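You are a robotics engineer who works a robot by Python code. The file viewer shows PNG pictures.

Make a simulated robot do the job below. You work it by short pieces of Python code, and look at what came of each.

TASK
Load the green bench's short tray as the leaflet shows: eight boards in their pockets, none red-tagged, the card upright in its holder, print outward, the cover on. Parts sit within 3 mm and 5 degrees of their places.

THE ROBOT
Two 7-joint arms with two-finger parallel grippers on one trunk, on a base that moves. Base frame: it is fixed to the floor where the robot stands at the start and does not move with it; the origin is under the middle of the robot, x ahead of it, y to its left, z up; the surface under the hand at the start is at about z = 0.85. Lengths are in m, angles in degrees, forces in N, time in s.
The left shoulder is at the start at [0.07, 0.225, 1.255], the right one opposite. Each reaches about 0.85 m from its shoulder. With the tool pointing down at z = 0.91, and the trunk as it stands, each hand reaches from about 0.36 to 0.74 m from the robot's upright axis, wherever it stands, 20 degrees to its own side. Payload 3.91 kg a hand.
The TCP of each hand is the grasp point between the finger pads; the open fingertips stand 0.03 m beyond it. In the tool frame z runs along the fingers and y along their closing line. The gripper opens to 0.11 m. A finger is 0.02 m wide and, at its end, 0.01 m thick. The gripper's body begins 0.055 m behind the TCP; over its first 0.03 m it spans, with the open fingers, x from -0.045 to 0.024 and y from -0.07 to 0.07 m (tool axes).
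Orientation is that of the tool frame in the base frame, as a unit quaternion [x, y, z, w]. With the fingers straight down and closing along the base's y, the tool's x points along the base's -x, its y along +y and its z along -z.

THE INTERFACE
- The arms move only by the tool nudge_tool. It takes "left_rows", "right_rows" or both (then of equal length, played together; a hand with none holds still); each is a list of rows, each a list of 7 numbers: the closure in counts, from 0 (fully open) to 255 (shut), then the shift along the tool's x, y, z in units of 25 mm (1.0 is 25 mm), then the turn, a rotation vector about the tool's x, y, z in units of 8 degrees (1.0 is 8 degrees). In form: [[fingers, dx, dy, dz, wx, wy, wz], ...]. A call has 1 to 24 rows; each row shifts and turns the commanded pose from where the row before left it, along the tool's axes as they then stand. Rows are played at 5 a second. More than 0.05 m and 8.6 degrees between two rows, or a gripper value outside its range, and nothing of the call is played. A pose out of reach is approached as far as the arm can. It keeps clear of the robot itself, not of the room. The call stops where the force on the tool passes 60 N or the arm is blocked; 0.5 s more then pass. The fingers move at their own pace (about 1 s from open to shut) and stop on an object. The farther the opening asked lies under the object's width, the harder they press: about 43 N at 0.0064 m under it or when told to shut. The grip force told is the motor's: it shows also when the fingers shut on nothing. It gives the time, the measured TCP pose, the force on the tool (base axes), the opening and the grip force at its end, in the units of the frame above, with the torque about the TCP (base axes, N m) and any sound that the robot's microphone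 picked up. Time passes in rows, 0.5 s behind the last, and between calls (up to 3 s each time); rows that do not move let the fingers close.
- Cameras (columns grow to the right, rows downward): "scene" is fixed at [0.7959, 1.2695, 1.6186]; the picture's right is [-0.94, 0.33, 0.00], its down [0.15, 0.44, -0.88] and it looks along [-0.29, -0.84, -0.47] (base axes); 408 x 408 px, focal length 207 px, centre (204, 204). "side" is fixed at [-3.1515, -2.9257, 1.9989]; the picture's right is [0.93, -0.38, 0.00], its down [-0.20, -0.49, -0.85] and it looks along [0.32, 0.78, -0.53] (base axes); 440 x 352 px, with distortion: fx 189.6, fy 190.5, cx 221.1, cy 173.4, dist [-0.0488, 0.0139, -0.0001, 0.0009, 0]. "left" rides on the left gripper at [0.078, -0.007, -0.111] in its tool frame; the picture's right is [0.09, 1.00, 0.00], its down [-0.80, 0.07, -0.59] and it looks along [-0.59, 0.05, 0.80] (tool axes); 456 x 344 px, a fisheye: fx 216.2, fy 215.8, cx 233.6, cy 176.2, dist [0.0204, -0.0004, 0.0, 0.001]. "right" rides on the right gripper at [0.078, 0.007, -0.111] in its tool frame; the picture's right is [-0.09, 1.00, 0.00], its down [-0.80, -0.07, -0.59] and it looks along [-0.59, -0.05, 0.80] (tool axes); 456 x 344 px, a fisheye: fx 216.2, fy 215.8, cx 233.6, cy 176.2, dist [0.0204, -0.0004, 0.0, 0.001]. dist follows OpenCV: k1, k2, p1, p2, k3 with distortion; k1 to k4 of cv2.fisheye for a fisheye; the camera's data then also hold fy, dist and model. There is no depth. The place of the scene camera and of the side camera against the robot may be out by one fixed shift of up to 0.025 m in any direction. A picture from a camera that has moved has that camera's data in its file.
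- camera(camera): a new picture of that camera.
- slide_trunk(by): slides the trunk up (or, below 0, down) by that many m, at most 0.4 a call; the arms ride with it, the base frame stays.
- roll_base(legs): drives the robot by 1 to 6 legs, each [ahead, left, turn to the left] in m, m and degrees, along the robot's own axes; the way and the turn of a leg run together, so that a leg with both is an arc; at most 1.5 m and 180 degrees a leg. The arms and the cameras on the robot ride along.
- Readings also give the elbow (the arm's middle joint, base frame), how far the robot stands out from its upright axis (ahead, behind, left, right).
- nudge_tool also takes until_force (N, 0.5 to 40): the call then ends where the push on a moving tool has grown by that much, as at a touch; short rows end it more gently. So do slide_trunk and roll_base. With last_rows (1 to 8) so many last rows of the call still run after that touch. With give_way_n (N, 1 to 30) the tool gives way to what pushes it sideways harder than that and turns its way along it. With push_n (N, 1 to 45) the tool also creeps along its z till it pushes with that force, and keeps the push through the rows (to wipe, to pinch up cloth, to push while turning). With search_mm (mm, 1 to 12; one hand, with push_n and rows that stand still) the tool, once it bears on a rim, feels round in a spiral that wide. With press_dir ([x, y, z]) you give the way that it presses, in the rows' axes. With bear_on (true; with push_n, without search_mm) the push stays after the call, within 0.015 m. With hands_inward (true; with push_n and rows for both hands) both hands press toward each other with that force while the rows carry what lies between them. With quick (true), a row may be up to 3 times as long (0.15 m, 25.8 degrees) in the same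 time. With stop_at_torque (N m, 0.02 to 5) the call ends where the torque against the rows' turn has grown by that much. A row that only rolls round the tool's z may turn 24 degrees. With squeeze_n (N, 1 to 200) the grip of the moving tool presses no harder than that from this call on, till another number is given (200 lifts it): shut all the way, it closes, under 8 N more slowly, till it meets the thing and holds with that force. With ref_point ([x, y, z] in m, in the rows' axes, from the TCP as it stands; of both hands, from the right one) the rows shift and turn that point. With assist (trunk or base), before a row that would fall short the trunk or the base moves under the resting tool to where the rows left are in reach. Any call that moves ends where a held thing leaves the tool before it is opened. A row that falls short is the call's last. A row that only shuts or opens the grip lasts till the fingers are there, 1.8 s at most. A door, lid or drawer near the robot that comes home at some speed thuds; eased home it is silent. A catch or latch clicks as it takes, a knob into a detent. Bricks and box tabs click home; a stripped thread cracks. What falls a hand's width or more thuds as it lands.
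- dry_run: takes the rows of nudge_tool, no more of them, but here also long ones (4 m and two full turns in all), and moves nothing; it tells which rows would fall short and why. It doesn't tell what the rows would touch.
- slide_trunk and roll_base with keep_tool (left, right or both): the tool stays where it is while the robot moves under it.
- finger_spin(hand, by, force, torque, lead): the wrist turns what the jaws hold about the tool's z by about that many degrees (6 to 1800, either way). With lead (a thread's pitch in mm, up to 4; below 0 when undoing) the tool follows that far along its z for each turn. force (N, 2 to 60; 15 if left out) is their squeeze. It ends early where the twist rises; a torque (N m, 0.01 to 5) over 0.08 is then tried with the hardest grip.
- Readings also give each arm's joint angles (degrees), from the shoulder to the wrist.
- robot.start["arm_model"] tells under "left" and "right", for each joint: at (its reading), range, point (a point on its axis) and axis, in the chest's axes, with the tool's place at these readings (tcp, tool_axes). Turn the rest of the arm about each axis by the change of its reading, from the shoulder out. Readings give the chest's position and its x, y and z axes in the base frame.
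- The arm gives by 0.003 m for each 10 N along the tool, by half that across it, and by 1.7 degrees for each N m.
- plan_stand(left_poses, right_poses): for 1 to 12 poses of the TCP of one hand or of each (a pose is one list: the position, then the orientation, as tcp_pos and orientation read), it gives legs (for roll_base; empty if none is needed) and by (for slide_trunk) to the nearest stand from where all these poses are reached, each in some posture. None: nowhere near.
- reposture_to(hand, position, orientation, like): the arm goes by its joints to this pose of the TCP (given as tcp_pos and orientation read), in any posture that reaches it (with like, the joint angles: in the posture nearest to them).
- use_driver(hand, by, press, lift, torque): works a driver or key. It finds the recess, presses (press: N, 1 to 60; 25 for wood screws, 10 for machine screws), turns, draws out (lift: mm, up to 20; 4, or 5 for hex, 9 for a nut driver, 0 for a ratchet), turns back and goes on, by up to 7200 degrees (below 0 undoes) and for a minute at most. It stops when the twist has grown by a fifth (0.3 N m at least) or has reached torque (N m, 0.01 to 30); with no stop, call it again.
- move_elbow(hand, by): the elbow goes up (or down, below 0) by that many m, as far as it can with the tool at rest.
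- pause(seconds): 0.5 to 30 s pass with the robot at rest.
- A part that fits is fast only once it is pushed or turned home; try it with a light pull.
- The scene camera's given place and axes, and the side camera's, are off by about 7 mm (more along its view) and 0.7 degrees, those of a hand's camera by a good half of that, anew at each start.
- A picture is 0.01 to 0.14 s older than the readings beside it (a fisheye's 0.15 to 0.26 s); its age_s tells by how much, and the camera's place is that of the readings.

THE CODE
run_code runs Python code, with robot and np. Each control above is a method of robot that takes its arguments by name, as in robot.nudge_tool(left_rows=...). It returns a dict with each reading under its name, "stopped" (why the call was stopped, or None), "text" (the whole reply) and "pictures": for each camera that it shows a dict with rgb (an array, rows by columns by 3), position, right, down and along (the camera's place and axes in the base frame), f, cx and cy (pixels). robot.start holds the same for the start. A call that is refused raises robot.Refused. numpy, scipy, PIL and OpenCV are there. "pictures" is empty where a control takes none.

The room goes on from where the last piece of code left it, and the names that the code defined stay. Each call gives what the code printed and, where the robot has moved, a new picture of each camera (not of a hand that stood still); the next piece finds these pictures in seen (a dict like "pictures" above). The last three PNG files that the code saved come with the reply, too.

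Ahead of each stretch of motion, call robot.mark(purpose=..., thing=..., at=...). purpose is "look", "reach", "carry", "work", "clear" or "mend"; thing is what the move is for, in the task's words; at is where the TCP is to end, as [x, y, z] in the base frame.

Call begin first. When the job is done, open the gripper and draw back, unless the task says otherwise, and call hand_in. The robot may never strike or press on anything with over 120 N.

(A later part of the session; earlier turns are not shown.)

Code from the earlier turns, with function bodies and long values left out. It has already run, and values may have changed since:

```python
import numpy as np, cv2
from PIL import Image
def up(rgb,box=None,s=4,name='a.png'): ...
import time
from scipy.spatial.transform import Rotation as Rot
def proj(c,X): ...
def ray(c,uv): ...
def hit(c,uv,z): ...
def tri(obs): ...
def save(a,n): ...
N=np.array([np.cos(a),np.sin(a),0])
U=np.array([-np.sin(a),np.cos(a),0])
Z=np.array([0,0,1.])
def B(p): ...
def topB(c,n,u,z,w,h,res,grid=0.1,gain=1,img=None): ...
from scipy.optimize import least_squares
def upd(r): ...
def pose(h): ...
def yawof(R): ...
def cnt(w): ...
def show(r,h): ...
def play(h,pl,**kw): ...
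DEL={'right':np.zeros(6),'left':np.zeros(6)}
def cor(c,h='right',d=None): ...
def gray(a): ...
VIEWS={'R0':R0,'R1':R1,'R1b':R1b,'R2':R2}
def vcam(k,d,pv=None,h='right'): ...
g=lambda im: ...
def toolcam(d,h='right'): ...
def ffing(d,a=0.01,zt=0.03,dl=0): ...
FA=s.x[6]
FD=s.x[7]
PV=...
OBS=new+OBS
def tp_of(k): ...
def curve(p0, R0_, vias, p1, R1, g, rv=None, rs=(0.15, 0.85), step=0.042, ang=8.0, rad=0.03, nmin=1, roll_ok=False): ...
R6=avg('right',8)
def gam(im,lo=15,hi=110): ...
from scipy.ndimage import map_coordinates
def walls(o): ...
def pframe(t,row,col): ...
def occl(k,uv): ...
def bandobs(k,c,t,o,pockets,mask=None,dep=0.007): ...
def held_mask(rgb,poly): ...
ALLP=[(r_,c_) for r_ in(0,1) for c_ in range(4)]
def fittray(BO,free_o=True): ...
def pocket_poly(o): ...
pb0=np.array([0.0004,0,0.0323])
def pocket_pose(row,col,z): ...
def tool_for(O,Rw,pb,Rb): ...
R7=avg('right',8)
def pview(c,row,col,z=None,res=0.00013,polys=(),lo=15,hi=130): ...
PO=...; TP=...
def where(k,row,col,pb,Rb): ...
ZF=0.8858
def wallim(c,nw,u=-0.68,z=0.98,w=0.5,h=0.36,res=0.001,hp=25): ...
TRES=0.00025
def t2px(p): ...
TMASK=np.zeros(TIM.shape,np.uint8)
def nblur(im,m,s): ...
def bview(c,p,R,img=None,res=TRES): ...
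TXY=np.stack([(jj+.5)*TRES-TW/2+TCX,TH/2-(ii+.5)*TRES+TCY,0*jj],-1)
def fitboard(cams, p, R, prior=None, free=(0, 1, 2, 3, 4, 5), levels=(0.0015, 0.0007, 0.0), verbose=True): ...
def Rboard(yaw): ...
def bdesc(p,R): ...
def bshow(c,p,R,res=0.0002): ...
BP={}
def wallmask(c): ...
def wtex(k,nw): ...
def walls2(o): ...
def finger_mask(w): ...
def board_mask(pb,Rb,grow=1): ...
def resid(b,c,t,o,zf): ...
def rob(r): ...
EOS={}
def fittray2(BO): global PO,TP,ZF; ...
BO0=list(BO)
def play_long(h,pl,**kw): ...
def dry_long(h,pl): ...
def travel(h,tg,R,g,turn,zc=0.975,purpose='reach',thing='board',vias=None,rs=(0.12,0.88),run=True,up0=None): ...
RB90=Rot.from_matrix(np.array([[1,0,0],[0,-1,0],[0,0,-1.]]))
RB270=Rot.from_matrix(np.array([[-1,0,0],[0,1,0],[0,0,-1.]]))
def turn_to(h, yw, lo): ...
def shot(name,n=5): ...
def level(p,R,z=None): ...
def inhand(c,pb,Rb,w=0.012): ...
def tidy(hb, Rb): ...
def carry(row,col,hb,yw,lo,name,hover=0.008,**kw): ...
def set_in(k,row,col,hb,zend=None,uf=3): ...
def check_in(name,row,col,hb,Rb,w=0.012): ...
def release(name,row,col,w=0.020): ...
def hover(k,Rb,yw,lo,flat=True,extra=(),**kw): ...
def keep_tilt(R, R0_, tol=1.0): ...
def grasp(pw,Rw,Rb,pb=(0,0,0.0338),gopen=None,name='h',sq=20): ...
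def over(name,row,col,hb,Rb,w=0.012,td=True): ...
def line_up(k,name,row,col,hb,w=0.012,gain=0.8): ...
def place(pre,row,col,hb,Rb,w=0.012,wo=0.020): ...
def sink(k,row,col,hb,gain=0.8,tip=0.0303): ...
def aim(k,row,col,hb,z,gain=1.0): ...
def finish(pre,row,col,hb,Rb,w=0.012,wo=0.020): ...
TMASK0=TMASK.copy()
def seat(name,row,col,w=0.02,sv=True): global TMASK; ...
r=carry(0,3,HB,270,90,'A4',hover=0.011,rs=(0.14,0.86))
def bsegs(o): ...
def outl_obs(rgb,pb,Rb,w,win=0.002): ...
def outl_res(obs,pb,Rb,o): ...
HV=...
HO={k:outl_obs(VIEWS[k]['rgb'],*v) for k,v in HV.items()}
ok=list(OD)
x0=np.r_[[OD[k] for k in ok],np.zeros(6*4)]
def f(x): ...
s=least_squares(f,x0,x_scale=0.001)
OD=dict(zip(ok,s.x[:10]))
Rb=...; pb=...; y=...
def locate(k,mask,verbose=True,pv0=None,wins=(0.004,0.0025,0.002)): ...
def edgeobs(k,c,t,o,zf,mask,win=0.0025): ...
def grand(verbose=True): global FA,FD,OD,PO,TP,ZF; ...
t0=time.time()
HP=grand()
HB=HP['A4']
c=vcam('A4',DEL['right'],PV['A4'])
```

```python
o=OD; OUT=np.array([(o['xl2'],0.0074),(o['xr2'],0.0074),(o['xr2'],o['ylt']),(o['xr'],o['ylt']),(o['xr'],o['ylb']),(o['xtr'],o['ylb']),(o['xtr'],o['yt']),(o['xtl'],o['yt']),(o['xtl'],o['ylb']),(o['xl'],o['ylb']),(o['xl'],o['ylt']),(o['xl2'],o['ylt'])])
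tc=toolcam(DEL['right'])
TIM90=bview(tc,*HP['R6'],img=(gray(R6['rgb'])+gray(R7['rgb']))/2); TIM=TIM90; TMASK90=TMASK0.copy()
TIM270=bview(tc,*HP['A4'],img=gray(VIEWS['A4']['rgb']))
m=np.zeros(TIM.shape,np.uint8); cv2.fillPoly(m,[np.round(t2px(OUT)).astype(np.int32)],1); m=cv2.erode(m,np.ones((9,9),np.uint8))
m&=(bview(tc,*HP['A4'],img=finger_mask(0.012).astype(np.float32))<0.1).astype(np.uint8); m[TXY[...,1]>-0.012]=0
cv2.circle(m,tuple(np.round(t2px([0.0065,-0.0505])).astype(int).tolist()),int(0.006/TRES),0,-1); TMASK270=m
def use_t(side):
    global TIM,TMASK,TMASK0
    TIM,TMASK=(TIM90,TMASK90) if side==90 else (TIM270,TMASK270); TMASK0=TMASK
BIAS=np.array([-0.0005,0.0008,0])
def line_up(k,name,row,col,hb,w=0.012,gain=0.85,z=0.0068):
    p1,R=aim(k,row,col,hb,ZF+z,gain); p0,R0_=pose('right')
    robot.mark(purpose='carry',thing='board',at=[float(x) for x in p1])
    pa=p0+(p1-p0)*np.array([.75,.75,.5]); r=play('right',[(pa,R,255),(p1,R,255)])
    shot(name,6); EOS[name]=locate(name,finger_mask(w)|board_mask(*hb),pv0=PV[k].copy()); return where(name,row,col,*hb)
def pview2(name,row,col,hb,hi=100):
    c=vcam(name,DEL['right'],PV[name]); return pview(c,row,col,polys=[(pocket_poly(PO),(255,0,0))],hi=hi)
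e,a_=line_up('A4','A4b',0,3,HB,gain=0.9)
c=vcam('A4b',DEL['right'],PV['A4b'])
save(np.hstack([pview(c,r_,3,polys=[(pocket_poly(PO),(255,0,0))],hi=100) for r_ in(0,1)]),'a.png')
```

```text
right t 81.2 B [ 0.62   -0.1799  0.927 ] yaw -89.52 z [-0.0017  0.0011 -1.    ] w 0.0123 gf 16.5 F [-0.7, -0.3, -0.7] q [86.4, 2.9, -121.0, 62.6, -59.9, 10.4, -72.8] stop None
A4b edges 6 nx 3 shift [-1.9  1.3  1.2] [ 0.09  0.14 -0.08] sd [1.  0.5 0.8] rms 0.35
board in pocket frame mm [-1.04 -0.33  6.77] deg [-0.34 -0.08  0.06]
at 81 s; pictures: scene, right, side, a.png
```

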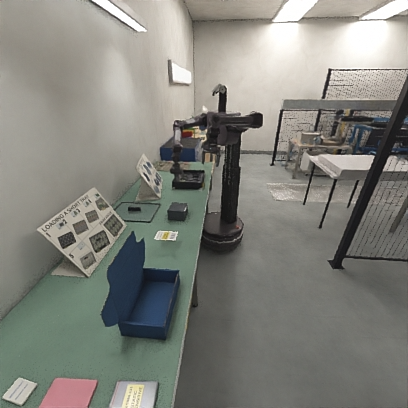

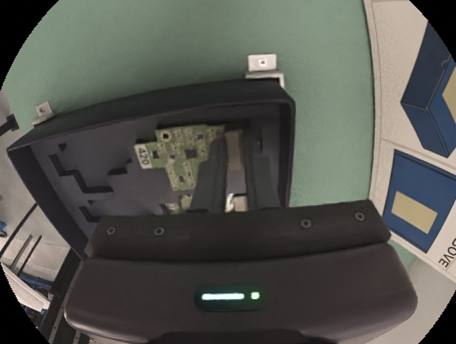

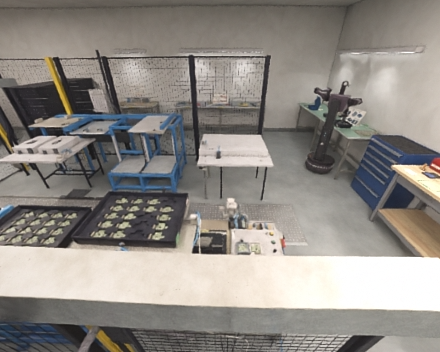

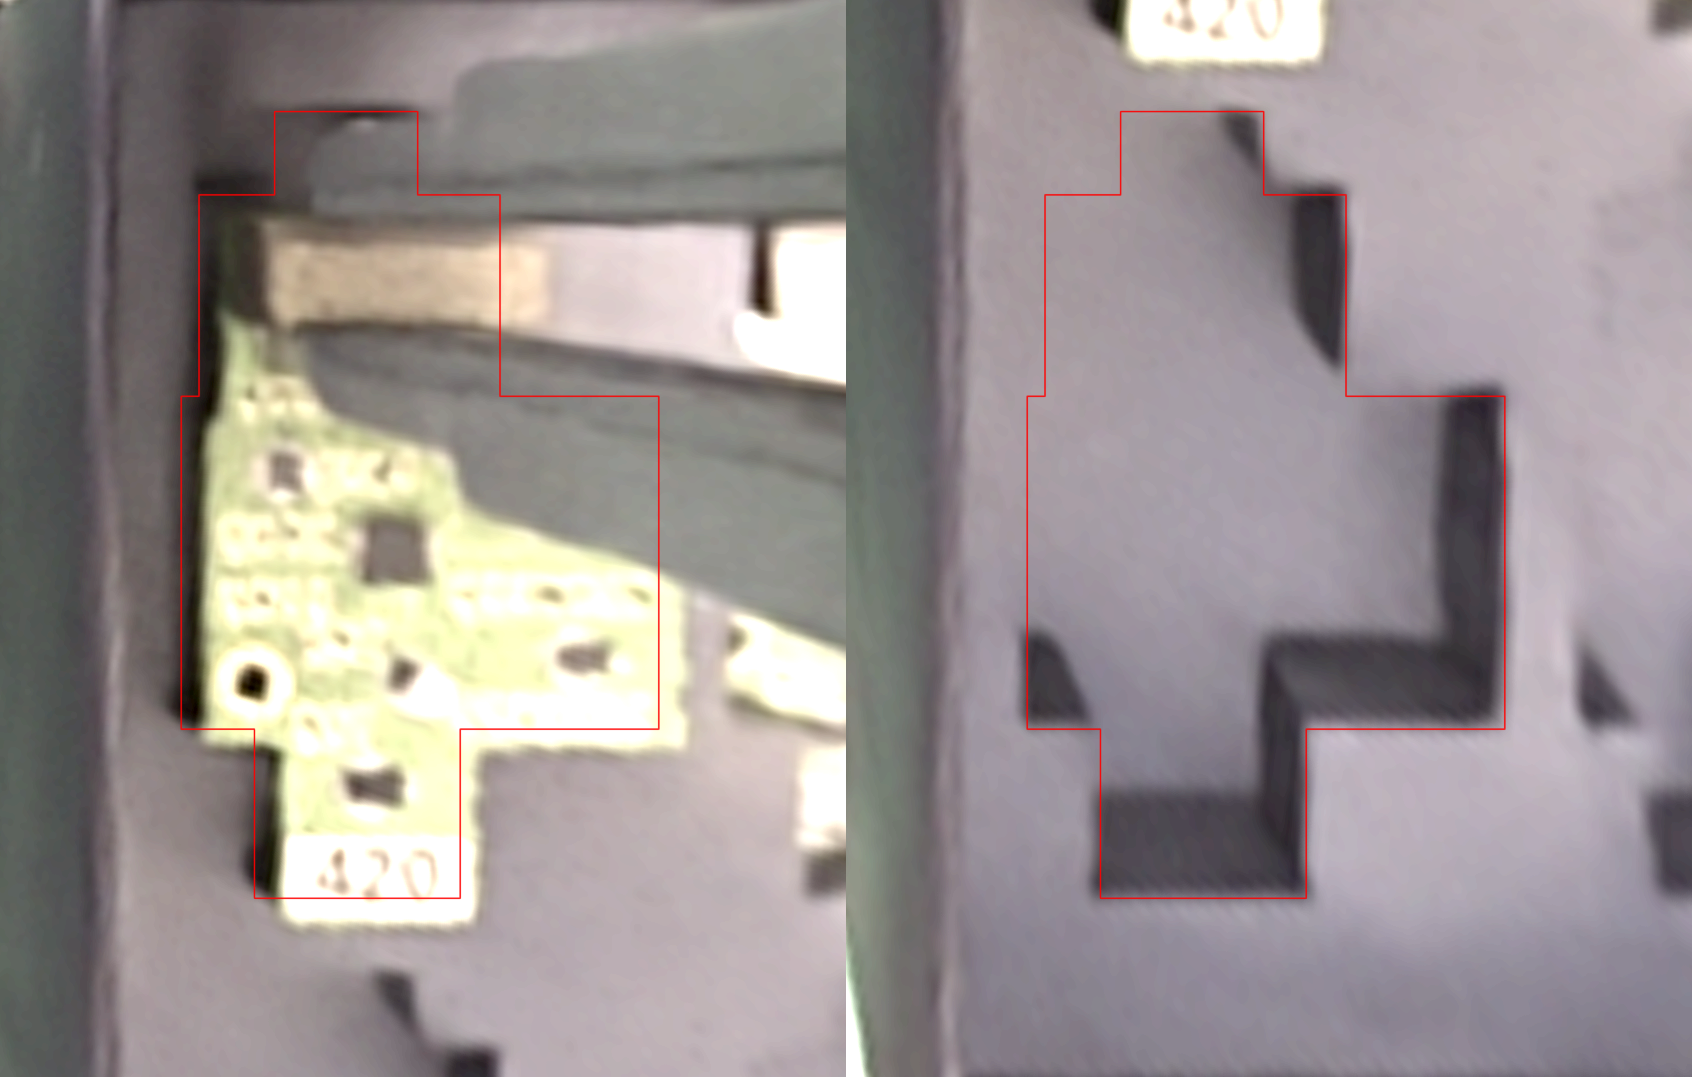

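```python
BIAS=np.array([-0.0004,0.0010,0])
def inhand2(rgb,hb,Rb,w=0.012,sz=0.0015,st=0.008,verbose=True,ycon=True):
    pb,Rn=hb
    for win in(0.003,0.0018):
        ob=outl_obs(rgb,pb,Rn,w,win); rv0=(Rb.inv()*Rn).as_rotvec()
        def f(y): return np.r_[rob(outl_res(ob,y[:3],Rb*Rot.from_rotvec(y[3:]),OD)/0.0002),(y[:3]-hb[0])/[0.003,0.0002 if ycon else 0.003,sz],y[3:]/[st,st*1.5,0.03]]
        s=least_squares(f,np.r_[pb,rv0],x_scale=0.001); pb=s.x[:3]; Rn=Rb*Rot.from_rotvec(s.x[3:])
    if verbose: print('outline in hand mm',np.round(pb*1000,2),'deg',np.round(np.degrees(s.x[3:]),2),len(ob),'rms',round(float(np.sqrt(np.mean(s.fun[:len(ob)]**2))),2))
    return pb,Rn
def sink(k,row,col,hb,gain=0.9,tip=0.0303):
    pv_,Rv=tp_of(k); z1=(pv_+Rv.apply(hb[0]))[2]; zend=ZF-(hb[0][2]-tip)-0.0005
    p2,R=aim(k,row,col,hb,zend,gain); p0,R0_=pose('right'); p1=p2.copy(); p1[2]=p0[2]-max(0,min(0.001,z1-ZF-0.006))
    n=int(np.ceil((p1[2]-p2[2])/0.002)); pl=[(p1,R,255)]+[(p1+(p2-p1)*(i+1)/n,R,255) for i in range(n)]
    robot.mark(purpose='carry',thing='board',at=[float(x) for x in p2])
    return play('right',pl,until_force=5)
def check_in(name,kprev,row,col,hb,w=0.012):
    shot(name,5); EOS[name]=locate(name,finger_mask(w)|board_mask(*hb),pv0=PV[kprev].copy()); e,a_=where(name,row,col,*hb)
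    save(pview2(name,row,col,hb),'a.png'); return e,a_
r=sink('A4b',0,3,HB); e,a_=check_in('A5','A4b',0,3,HB); inhand2(VIEWS['A5']['rgb'],HB,RB270)
```

```text
right t 82.8 B [ 0.6217 -0.1806  0.9245] yaw -89.52 z [-0.0017  0.0011 -1.    ] w 0.0123 gf 15.9 F [0.4, 0.8, 0.1] q [86.1, 2.9, -121.2, 62.3, -59.7, 10.3, -73.2] stop stopped in row 5 (right hand): the force on the tool changed by as much as was asked; the commanded pose now lies on the row's line, as far along as the tool got
A5 edges 6 nx 3 shift [-0.3  0.9 -0.2] [ 0.   -0.01 -0.09] sd [1.  0.5 0.8] rms 0.13
board in pocket frame mm [0.36 1.57 3.77] deg [-0.29 -0.03  0.14]
outline in hand mm [ 1.750e+00 -1.000e-02  3.115e+01] deg [-0.2  -0.04  0.29] 12 rms 0.6
at 83 s; pictures: scene, side, a.png
```

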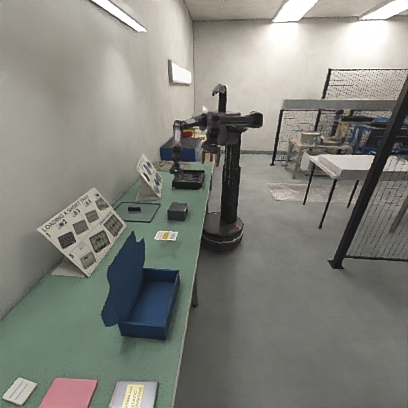

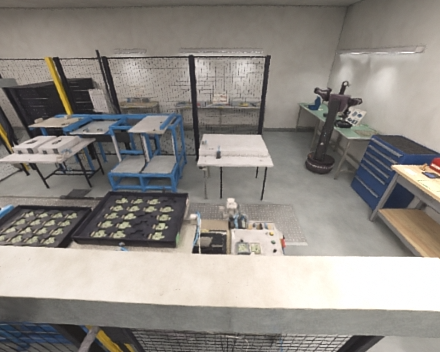

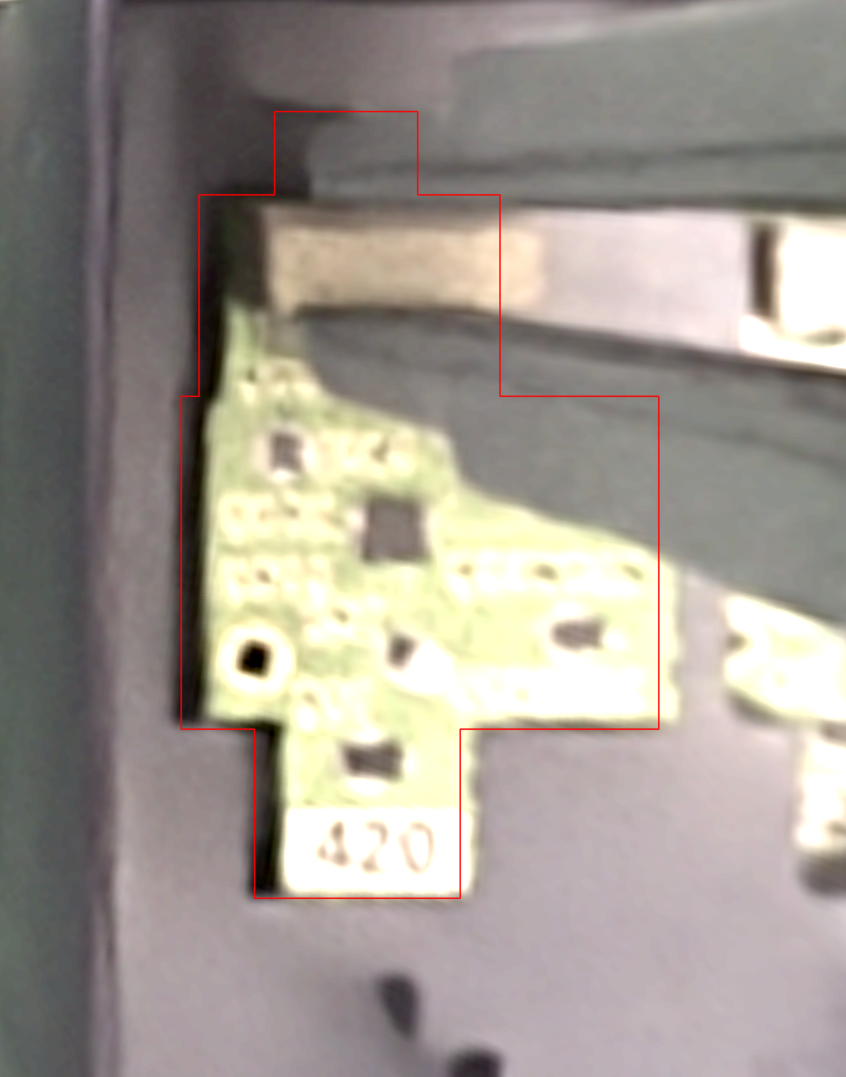

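```python
def shift_sink(dx,dy,down,purpose='mend'):
    p0,R0_=pose('right'); O,Rw=pocket_pose(0,0,ZF)
    p1=p0+Rw.apply([dx,dy,0.0003]); p2=p1.copy(); p2[2]=p0[2]-down; n=int(np.ceil(down/0.0017))
    robot.mark(purpose=purpose,thing='board',at=[float(x) for x in p2])
    return play('right',[(p1,R0_,255),(p1,R0_,255)]+[(p1+(p2-p1)*(i+1)/n,R0_,255) for i in range(n)],until_force=5)
r=shift_sink(-0.0007,-0.0015,0.0038+0.0012); e,a_=check_in('A5b','A5',0,3,HB); inhand2(VIEWS['A5b']['rgb'],HB,RB270)
```

```text
right t 84.1 B [ 0.6204 -0.1794  0.9194] yaw -89.84 z [-0.0061  0.0016 -1.    ] w 0.0124 gf 17.1 F [-0.4, 0.2, 1.9] q [85.3, 2.3, -121.3, 60.9, -59.5, 10.7, -73.3] stop None
A5b edges 6 nx 3 shift [-1.4  0.9  1.1] [ 0.07  0.11 -0.08] sd [1.  0.5 0.8] rms 0.23
board in pocket frame mm [-0.86 -0.27  0.4 ] deg [-0.68 -0.19 -0.27]
outline in hand mm [ 1.86 -0.08 29.57] deg [-0.58 -0.8   0.32] 12 rms 0.68
at 84 s; pictures: scene, right, side, a.png
```

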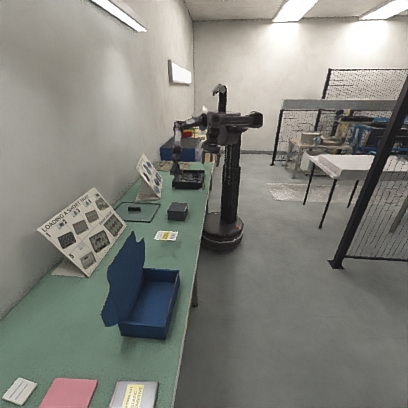

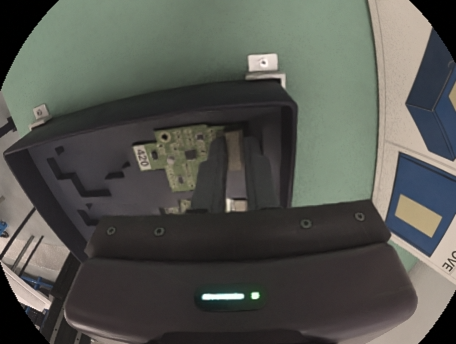

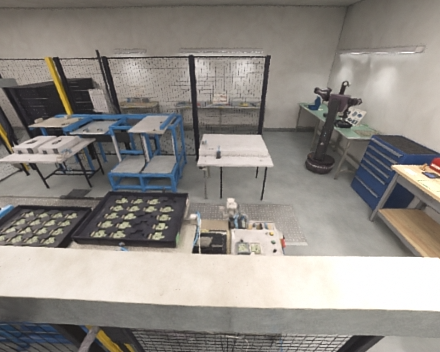

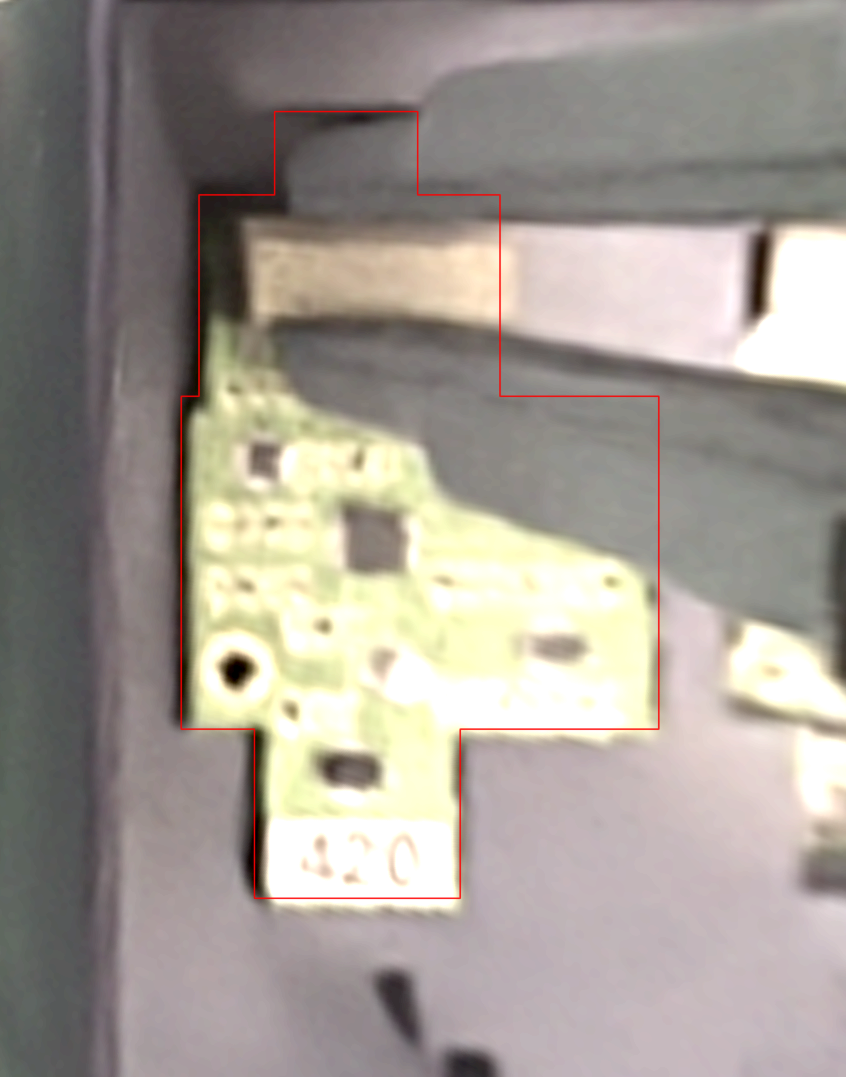

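```python
hb3=inhand2(VIEWS['A5b']['rgb'],HB,RB270,sz=0.0003,st=0.1); where('A5b',0,3,*hb3)
use_t(270); tc=toolcam(DEL['right']); tc['rgb']=VIEWS['A5b']['rgb']
p,R,sc=fitboard([(tc,finger_mask(0.012))],*HB,levels=(0.001,0),prior=lambda p_,R_:(p_-HB[0])/np.array([0.001,0.0004,0.0004]))
print(np.round(p*1000,2),np.round(np.degrees((RB270.inv()*R).as_rotvec()),2),sc)
ims=[]
for k in('A4b','A5','A5b'):
    ims.append(np.array(Image.fromarray(np.clip(VIEWS[k]['rgb'].astype(float)*1.7,0,255).astype(np.uint8)).crop((120,110,280,210)).resize((1280,800),Image.BICUBIC)))
save(np.vstack(ims[1:]),'a.png')
```

```text
outline in hand mm [ 1.27 -0.08 31.18] deg [-1.85 -1.1  -0.04] 12 rms 0.43
board in pocket frame mm [-0.37 -0.31  0.39] deg [-2.23 -1.06 -0.54]
[ 1.81 -0.22 30.81] [-1.59 -0.68  0.29] [0.91]
at 84 s; pictures: a.png
```

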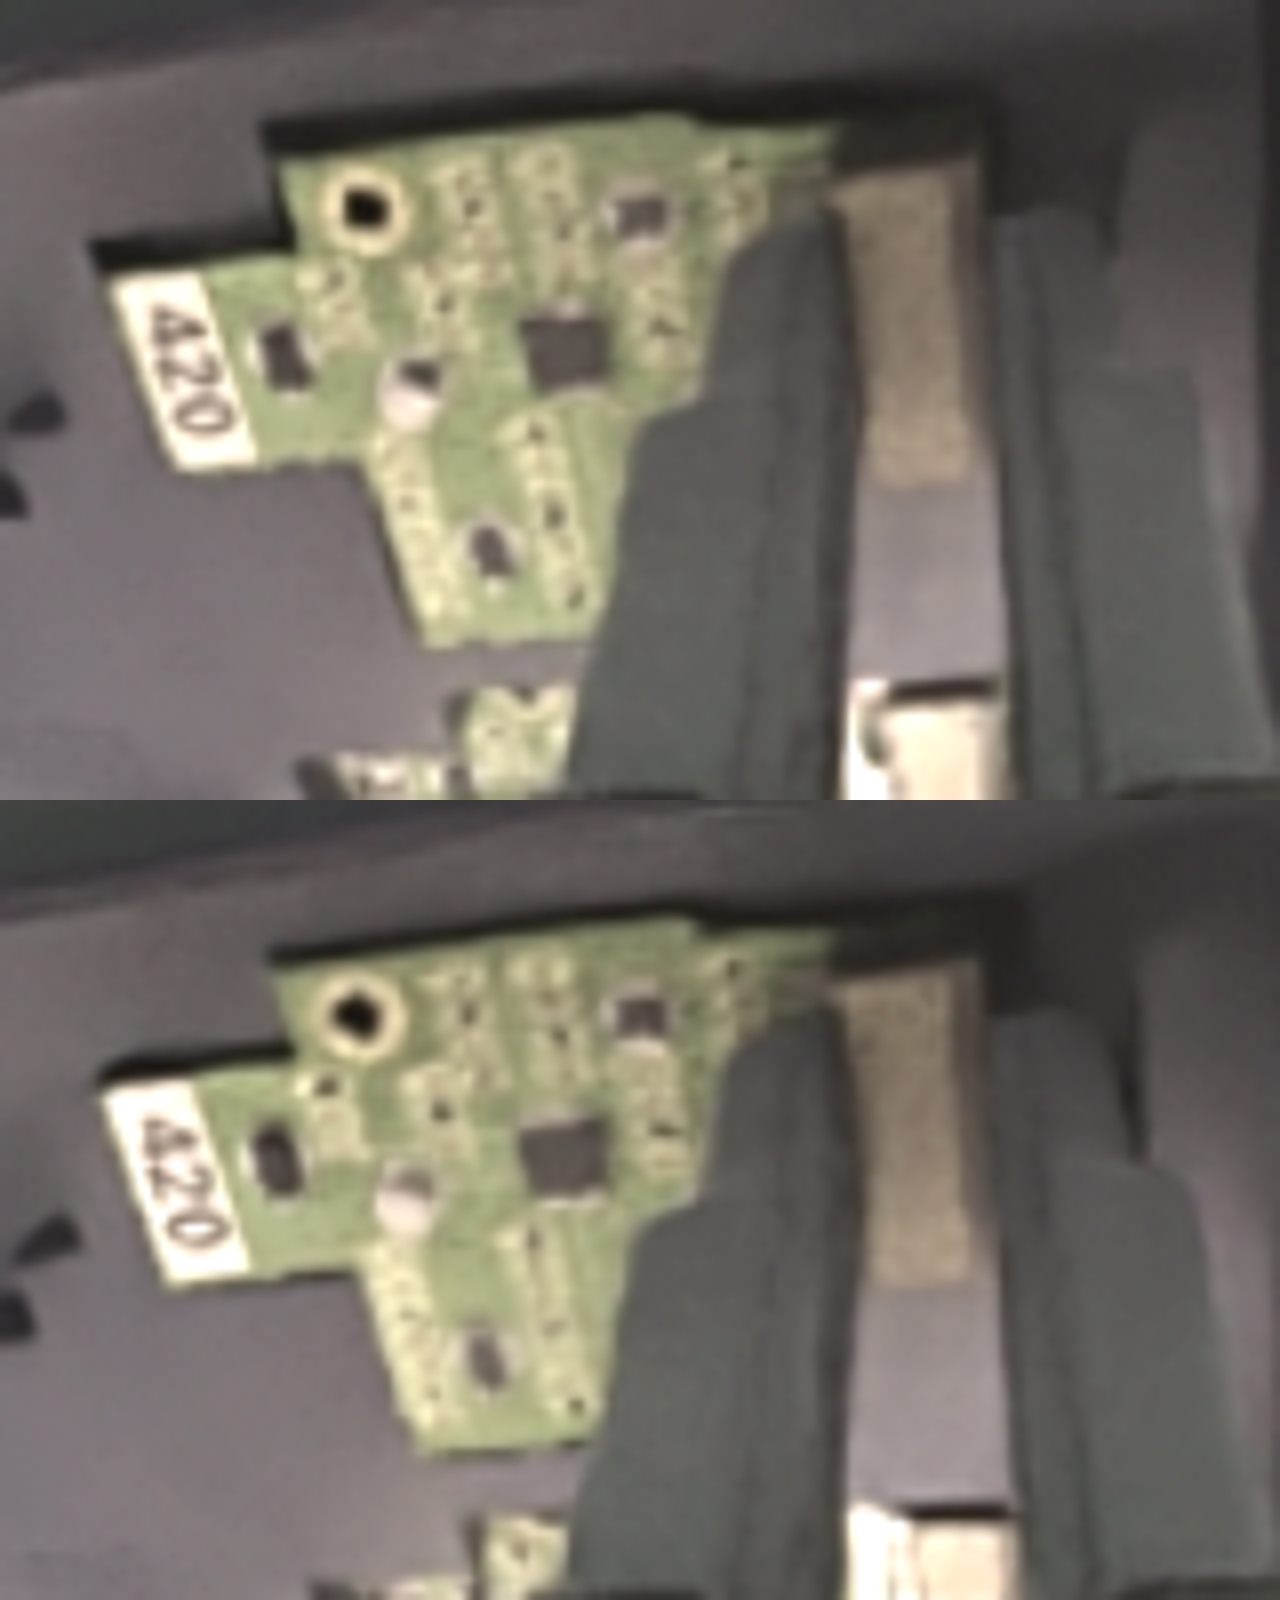

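```python
p0,R0_=pose('right'); O,Rw=pocket_pose(0,3,ZF); p1=p0+Rw.apply([0.0002,0.0012,0])
robot.mark(purpose='mend',thing='board',at=[float(x) for x in p1])
r=play('right',[(p1,R0_,255),(p1,R0_,255)])
e,a_=check_in('A5c','A5b',0,3,HB); hb3=inhand2(VIEWS['A5c']['rgb'],HB,RB270,sz=0.0003,st=0.1); where('A5c',0,3,*hb3)
```

```text
right t 85.2 B [ 0.6229 -0.1802  0.918 ] yaw -89.94 z [-0.0034  0.0022 -1.    ] w 0.0124 gf 17.4 F [0.1, -0.6, -0.8] q [85.3, 2.7, -121.4, 61.4, -59.2, 10.2, -73.2] stop None
A5c edges 8 nx 3 shift [-1.8  1.6  0.6] [ 0.03  0.09 -0.11] sd [0.5 0.5 0.7] rms 0.36
board in pocket frame mm [-0.99  1.46 -2.43] deg [-0.45  0.03 -0.2 ]
outline in hand mm [1.240e+00 1.000e-02 3.123e+01] deg [-3.59  0.2  -0.32] 12 rms 0.5
board in pocket frame mm [-0.46  1.51 -2.5 ] deg [-3.74  0.45 -0.75]
at 85 s; pictures: scene, side, a.png
```

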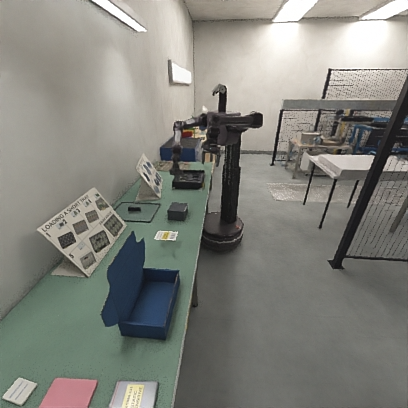

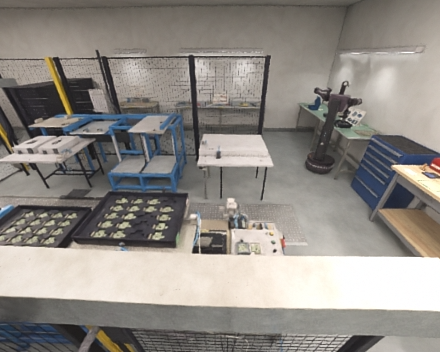

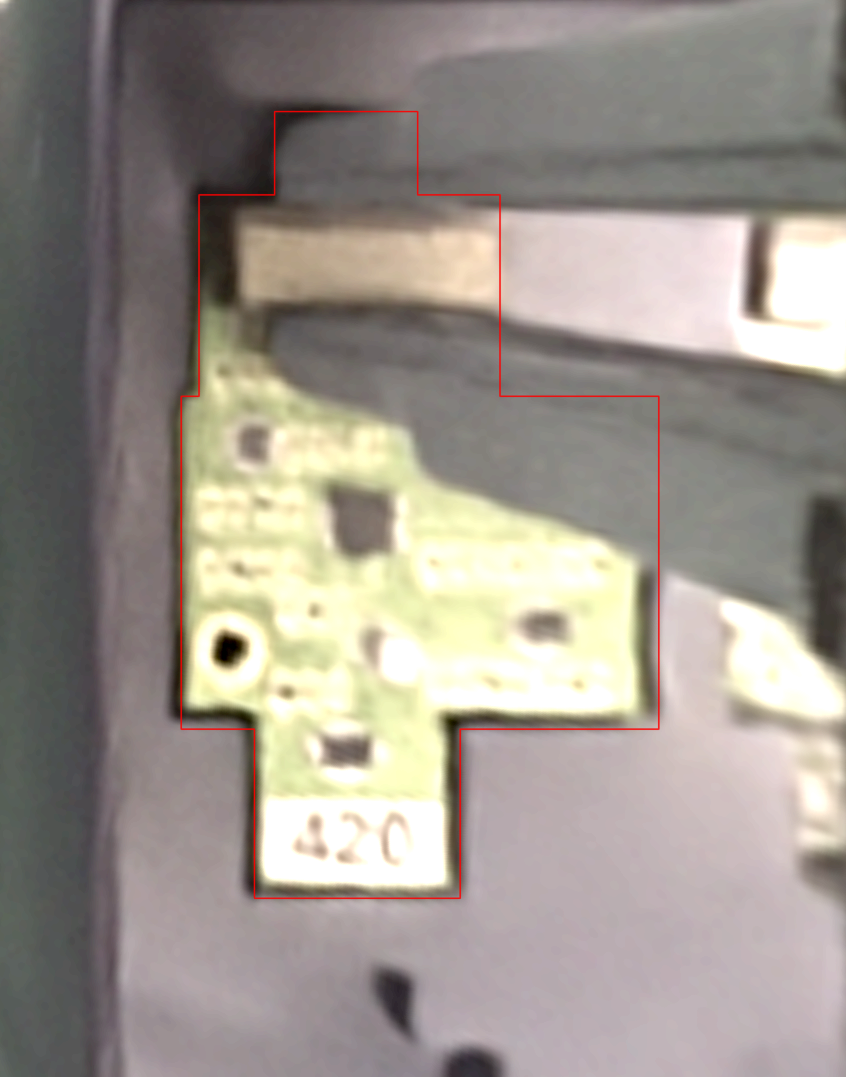

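```python
def release(name,kprev,row,col,w=0.020):
    robot.mark(purpose='clear',thing='board',at=[float(x) for x in pose('right')[0]])
    r=upd(robot.nudge_tool(right_rows=[[cnt(w),0,0,0,0,0,0]])); show(r,'right')
    shot(name,5); EOS[name]=locate(name,finger_mask(w),pv0=PV[kprev].copy()); return seat(name,row,col,w)
def seat(name,row,col,w=0.02,sv=True):
    global TMASK
    c=vcam(name,DEL['right'],PV[name]); O,Rw=pocket_pose(row,col,ZF-0.0075); m0=TMASK
    TMASK=m0&cv2.erode(cv2.fillPoly(np.zeros(TIM.shape,np.uint8),[np.round(t2px(OUT)).astype(np.int32)],1),np.ones((9,27),np.uint8))
    try: p,R,sc=fitboard([(c,finger_mask(w))],O,Rw,levels=(0.001,0.0))
    finally: TMASK=m0
    print('seat',row,col,'mm',np.round(Rw.inv().apply(p-O)*1000,1),'deg',np.round(np.degrees((Rw.inv()*R).as_rotvec()),1),sc)
    if sv: save(pview(c,row,col),'c.png')
    return p,R
use_t(270); _=release('A6','A5c',0,3)
```

```text
right t 86.3 B [ 0.623  -0.1798  0.9185] yaw -89.94 z [-0.0011 -0.0017 -1.    ] w 0.0231 gf 0.1 F [0.2, 0.4, 0.0] q [85.3, 2.4, -121.4, 60.9, -59.5, 10.5, -73.3] stop None
A6 edges 10 nx 5 shift [-1.5  0.3 -0.5] [-0.03 -0.09 -0.01] sd [0.5 0.4 0.7] rms 0.24
seat 0 3 mm [ 0.4  1.4 -0.1] deg [ 0.7  0.2 -0.1] [0.85]
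at 86 s; pictures: scene, right, side, c.png
```

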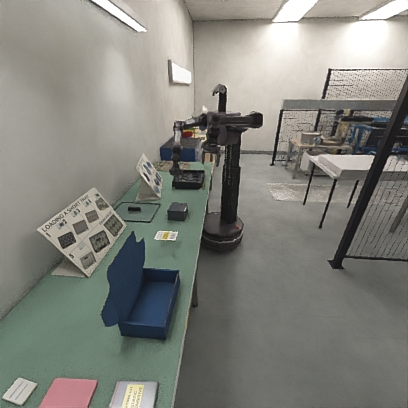

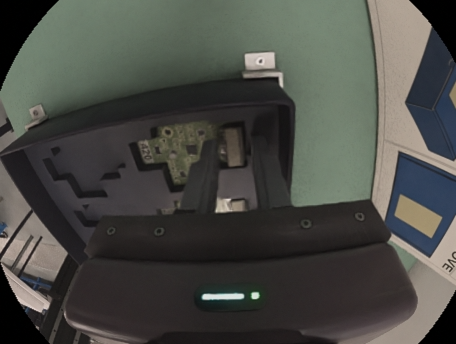

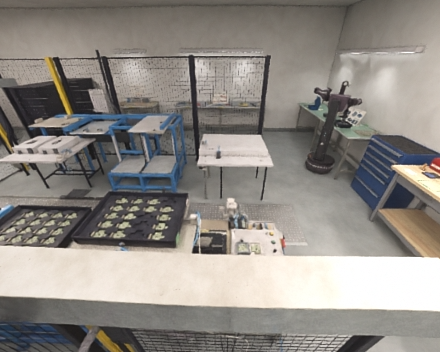

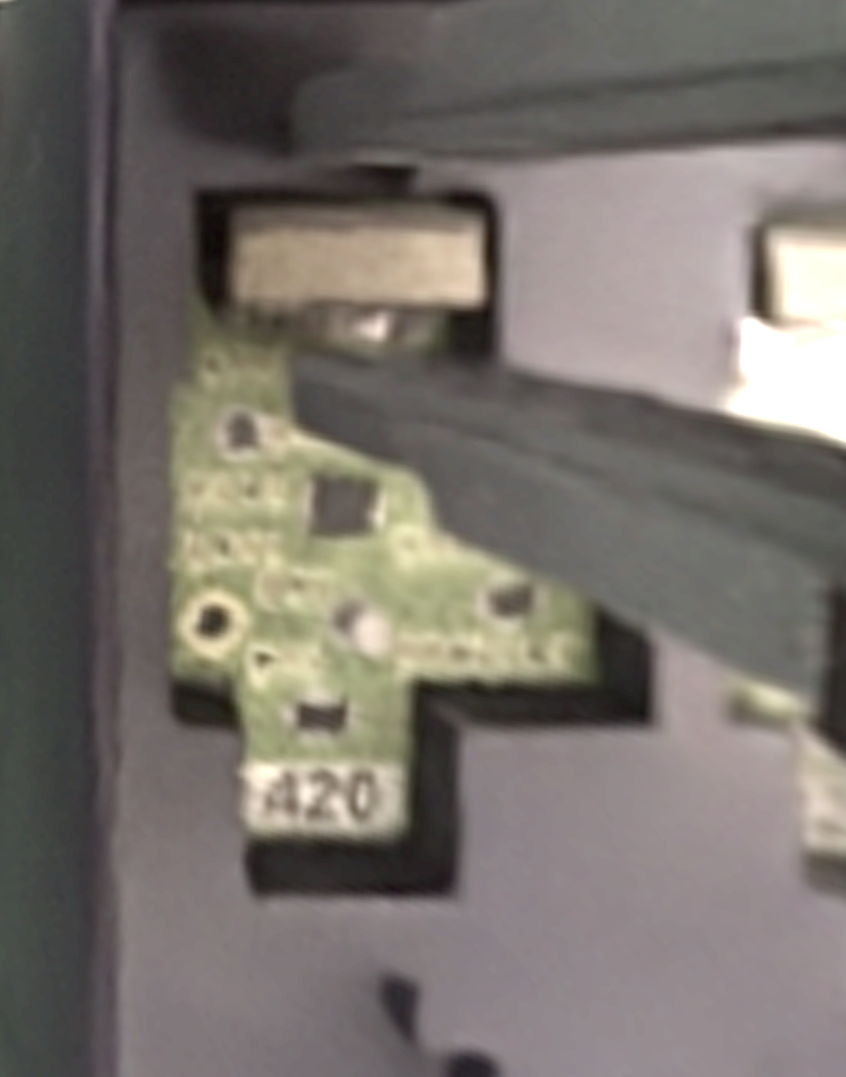

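```python
HV['A4']=(HP['A4'][0],RB270,0.012); HP=grand()
for k,h,rc in [('R8','R6',(0,0)),('D5','D4',(0,1)),('B5','B4',(0,2)),('A5','A4',(0,3)),('A5b','A4',(0,3)),('A5c','A4',(0,3))]:
    print(k,end=' '); where(k,*rc,*HP[h])
def cc(k): return vcam(k,DEL['right'],PV.get(k,np.zeros(6)))
use_t(90); p,R=BP['E']; p=p+Z*0.002
p,R,sc=fitboard([(cc('D1'),finger_mask(0.02)),(cc('D2'),finger_mask(0.02)),(cc('B1'),finger_mask(0.02))],p,R,levels=(0.0012,0)); print('E',bdesc(p,R),sc); BP['E']=(p,R)
p,R=BP['G']; p=p+Z*0.002
p,R,sc=fitboard([(cc(k),None) for k in('R2','R3','R4')],p,R,levels=(0.0012,0)); print('G',bdesc(p,R),sc); BP['G']=(p,R)
save(np.hstack([topB(cc(k),0.71,-0.82,0.871,0.11,0.16,0.0002,0.01,1.3) for k in('D1','B1','B3')]),'a.png')
save(np.hstack([topB(cc(k),0.93,-0.78,0.871,0.22,0.16,0.0003,0.02,1.3) for k in('R1','R1b')]),'b.png')
```

```text
d mm [ 0.35  0.   -0.68] [0.45 0.26 0.73] deg [-0.11 -0.11  0.13] [0.06 0.07 0.1 ] [0.00855507 0.00143223] rms 0.5331598611221315
{'n0': 0.6221, 'u0': -0.3953, 'yaw': 0.5197, 'zm': 0.8832, 'pu': 0.0719, 'pn': 0.112}
{'xl': -0.0215, 'xl2': -0.0192, 'xr': 0.0407, 'xr2': 0.0201, 'xtl': -0.012, 'xtr': 0.0149, 'ye': 0.0096, 'ylt': -0.0166, 'ylb': -0.0597, 'yt': -0.0817}
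{'xl': -0.0197, 'xl2': -0.0174, 'xr': 0.0388, 'xr2': 0.0185, 'xtl': -0.0104, 'xtr': 0.0132, 'ylt': -0.0185, 'ylb': -0.0582, 'yt': -0.0796, 'th': 0.0011}
ZF 0.8887307031826939
A4 [-1.2  0.6  1.1] [ 0.03  0.14 -0.09] | A4b [-1.3  0.6  1. ] [ 0.07  0.12 -0.04] | A5 [ 0.2  0.1 -0.4] [-0.03 -0.05 -0.04] | A5b [-0.9  0.2  0.9] [ 0.05  0.08 -0.04] | A5c [-1.   0.9  0.4] [ 0.01  0.09 -0.08] | A6 [-0.7 -0.4 -0.5] [-0.05 -0.13  0.01] | B4 [ 0.6 -0.1  0.1] [ 0.07 -0.04 -0.01] | B4b [ 2.  -1.2 -0.9] [-0.1  -0.04 -0.09] | B5 [ 0.1 -0.6 -0.1] [-0.16 -0.04 -0.06] | B6 [-0.3 -0.6 -0.3] [0.01 0.06 0.02] | D4 [-0.8 -0.7  0.5] [-0.01  0.07  0.25] | D5 [ 1.1  0.  -1.1] [-0.02 -0.04  0.1 ] | D6 [ 1.6  0.1 -0.2] [ 0.03 -0.04 -0.06] | R0 [ 0.7  0.3 -0. ] [ 0.08 -0.08  0.06] | R1 [-1.9  1.3  0.5] [ 0.1   0.06 -0.03] | R1b [-0.4 -0.2 -0.7] [-0.02  0.13  0.19] | R2 [-0.  -0.  -1.1] [ 0.01 -0.06  0.03] | R3 [ 0.2 -0.6  0.5] [-0.05 -0.12 -0.16] | R6 [1.2 1.3 0.9] [ 0.08  0.11 -0.05] | R7 [ 0.4  0.3 -0.1] [ 0.01 -0.13  0.09] | R8 [ 0.4 -0.8  0.1] [0.   0.03 0.02] | R9 [ 0.1 -0.4 -0.5] [ 0.04  0.01 -0.  ] | 
R6 [ 0.36 -0.   31.6 ] [ 0.01 -0.01  0.05]
D4 [-1.25  0.   32.77] [ 0.08  0.12 -0.06]
B4 [-3.17 -0.04 33.9 ] [-0.07  0.05 -0.52]
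A4 [ 2.2  -0.08 30.14] [-0.19 -0.14  0.09]
R8 board in pocket frame mm [-1.05  0.87 -3.73] deg [ 0.02 -0.26  0.6 ]
D5 board in pocket frame mm [-0.06 -0.34 -4.73] deg [-0.1  -0.22  0.32]
B5 board in pocket frame mm [ 0.54 -1.12 -6.39] deg [0.03 0.07 0.42]
A5 board in pocket frame mm [0.24 1.47 4.34] deg [-0.14  0.04  0.13]
A5b board in pocket frame mm [-0.99 -0.34  0.93] deg [-0.54 -0.12 -0.28]
A5c board in pocket frame mm [-1.18  1.62 -1.82] deg [-0.34  0.09 -0.22]
E con [ 0.7077 -0.8227  0.8595] yaw 173.40  pitch(con up) -16.1 roll(lobe up) -1.6 [0.79, 0.81, None]
G con [ 0.9125 -0.7078  0.8655] yaw 140.57  pitch(con up) -11.3 roll(lobe up) 5.1 [0.85, 0.86, 0.75]
at 86 s; pictures: a.png, b.png
```

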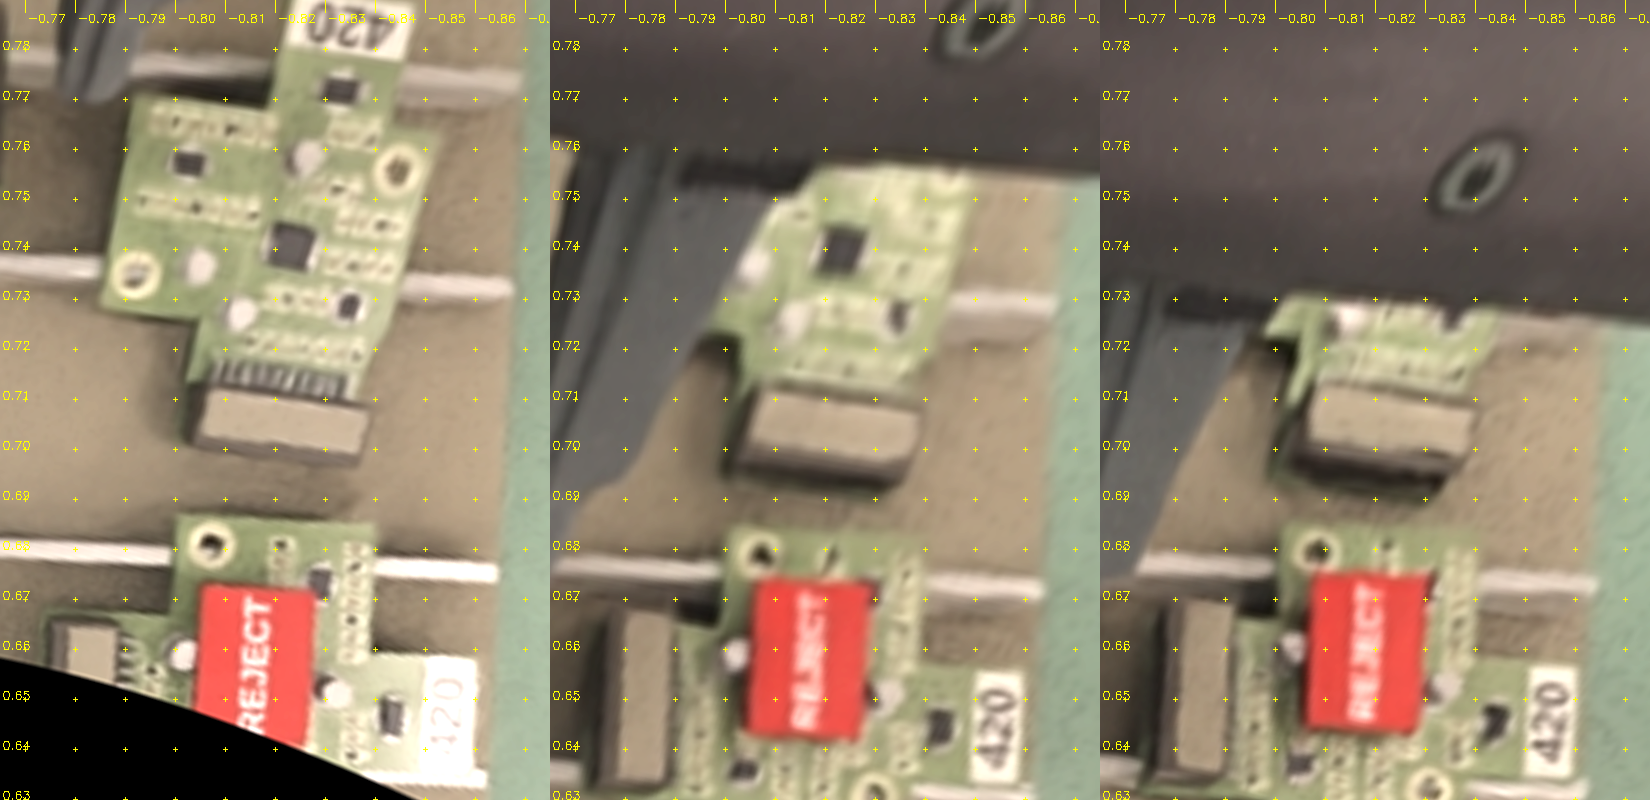

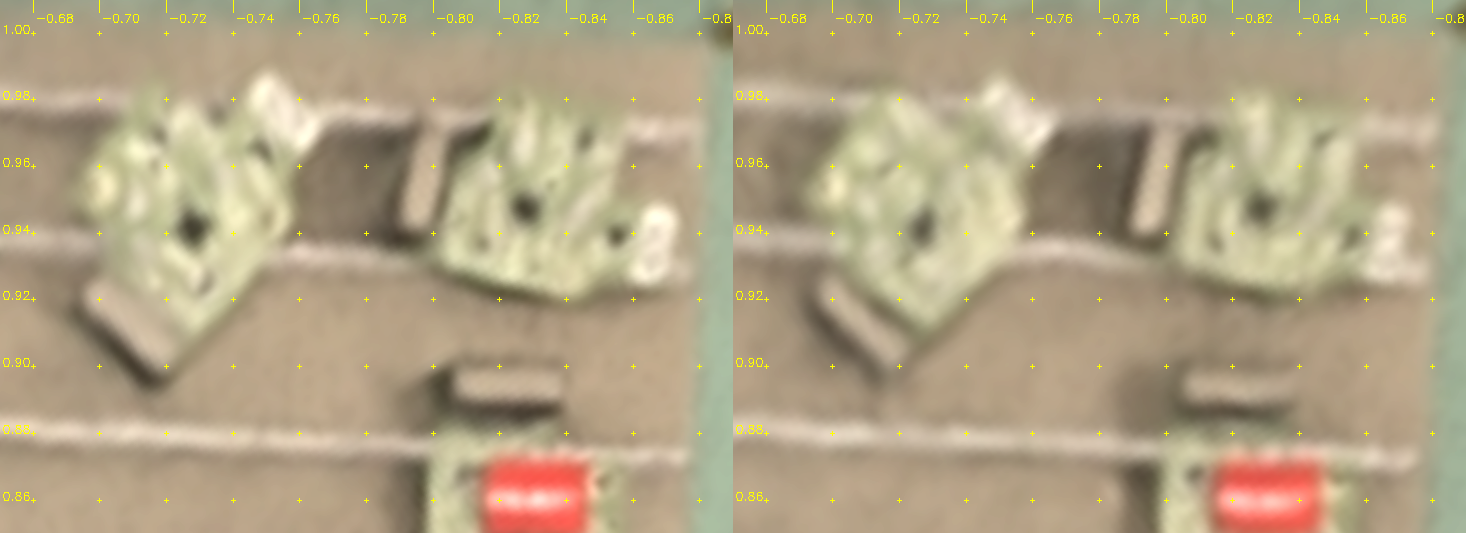

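```python
RB0=Rot.from_matrix(np.array([[0,-1,0],[-1,0,0],[0,0,-1.]]))
def travel(h,tg,R,g,turn,zc=0.975,purpose='reach',thing='board',vias=None,rs=(0.12,0.88),run=True,g0=None,k0=3):
    p0,R0_=pose(h)
    if vias is None:
        a_=p0.copy(); a_[2]=max(zc,p0[2]+0.01); b_=tg.copy(); b_[2]=max(zc,tg[2]+0.01); vias=[a_,b_]
    pl=curve(p0,R0_,vias,tg,R,g,rv=turn,rs=rs,rad=0.04)
    if g0 is not None: pl=[(a_,b_,g0 if i<k0 else c_) for i,(a_,b_,c_) in enumerate(pl)]
    t=dry_long(h,pl); print(len(pl),'rows;',t)
    if 'every row' not in t or not run: return None
    robot.mark(purpose=purpose,thing=thing,at=[float(x) for x in tg])
    return play_long(h,pl)
def hover2(pw,Rw,Rb,yw,lo,wopen,back=0.024,pb=(0,0,0.0338),**kw):
    p,R=tool_for(pw,Rw,np.array(pb,float),Rb); zt=R.as_matrix()[:,2]; p=p-zt*back
    y1=yawof(R); y1+=360*np.round((yw-y1)/360); p0,_=pose('right'); a_=p0.copy(); a_[2]=0.975
    b_=p-zt*(0.975-p[2])/(-zt[2])
    return travel('right',p,R,cnt(wopen),turn_to('right',y1,lo),vias=[a_,b_],g0=cnt(0.02),**kw)
r=hover2(*BP['E'],RB0,173,270,0.044)
if r:
    c=shot('E1',6); up(c['rgb'],(0,0,456,230),3,'a.png')
    save(bshow(c,*BP['E'],0.00012),'b.png')
```

```text
20 rows; every row is in reach
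right t 90.8 B [ 0.6939 -0.8226  0.9116] yaw 173.65 z [ 0.2685 -0.0499 -0.962 ] w 0.0442 gf 0.0 F [-0.3, -0.3, 0.4] q [75.4, 125.9, -129.8, 117.0, -25.0, -21.6, -61.9] stop None
at 91 s; pictures: scene, right, side, a.png, b.png
```

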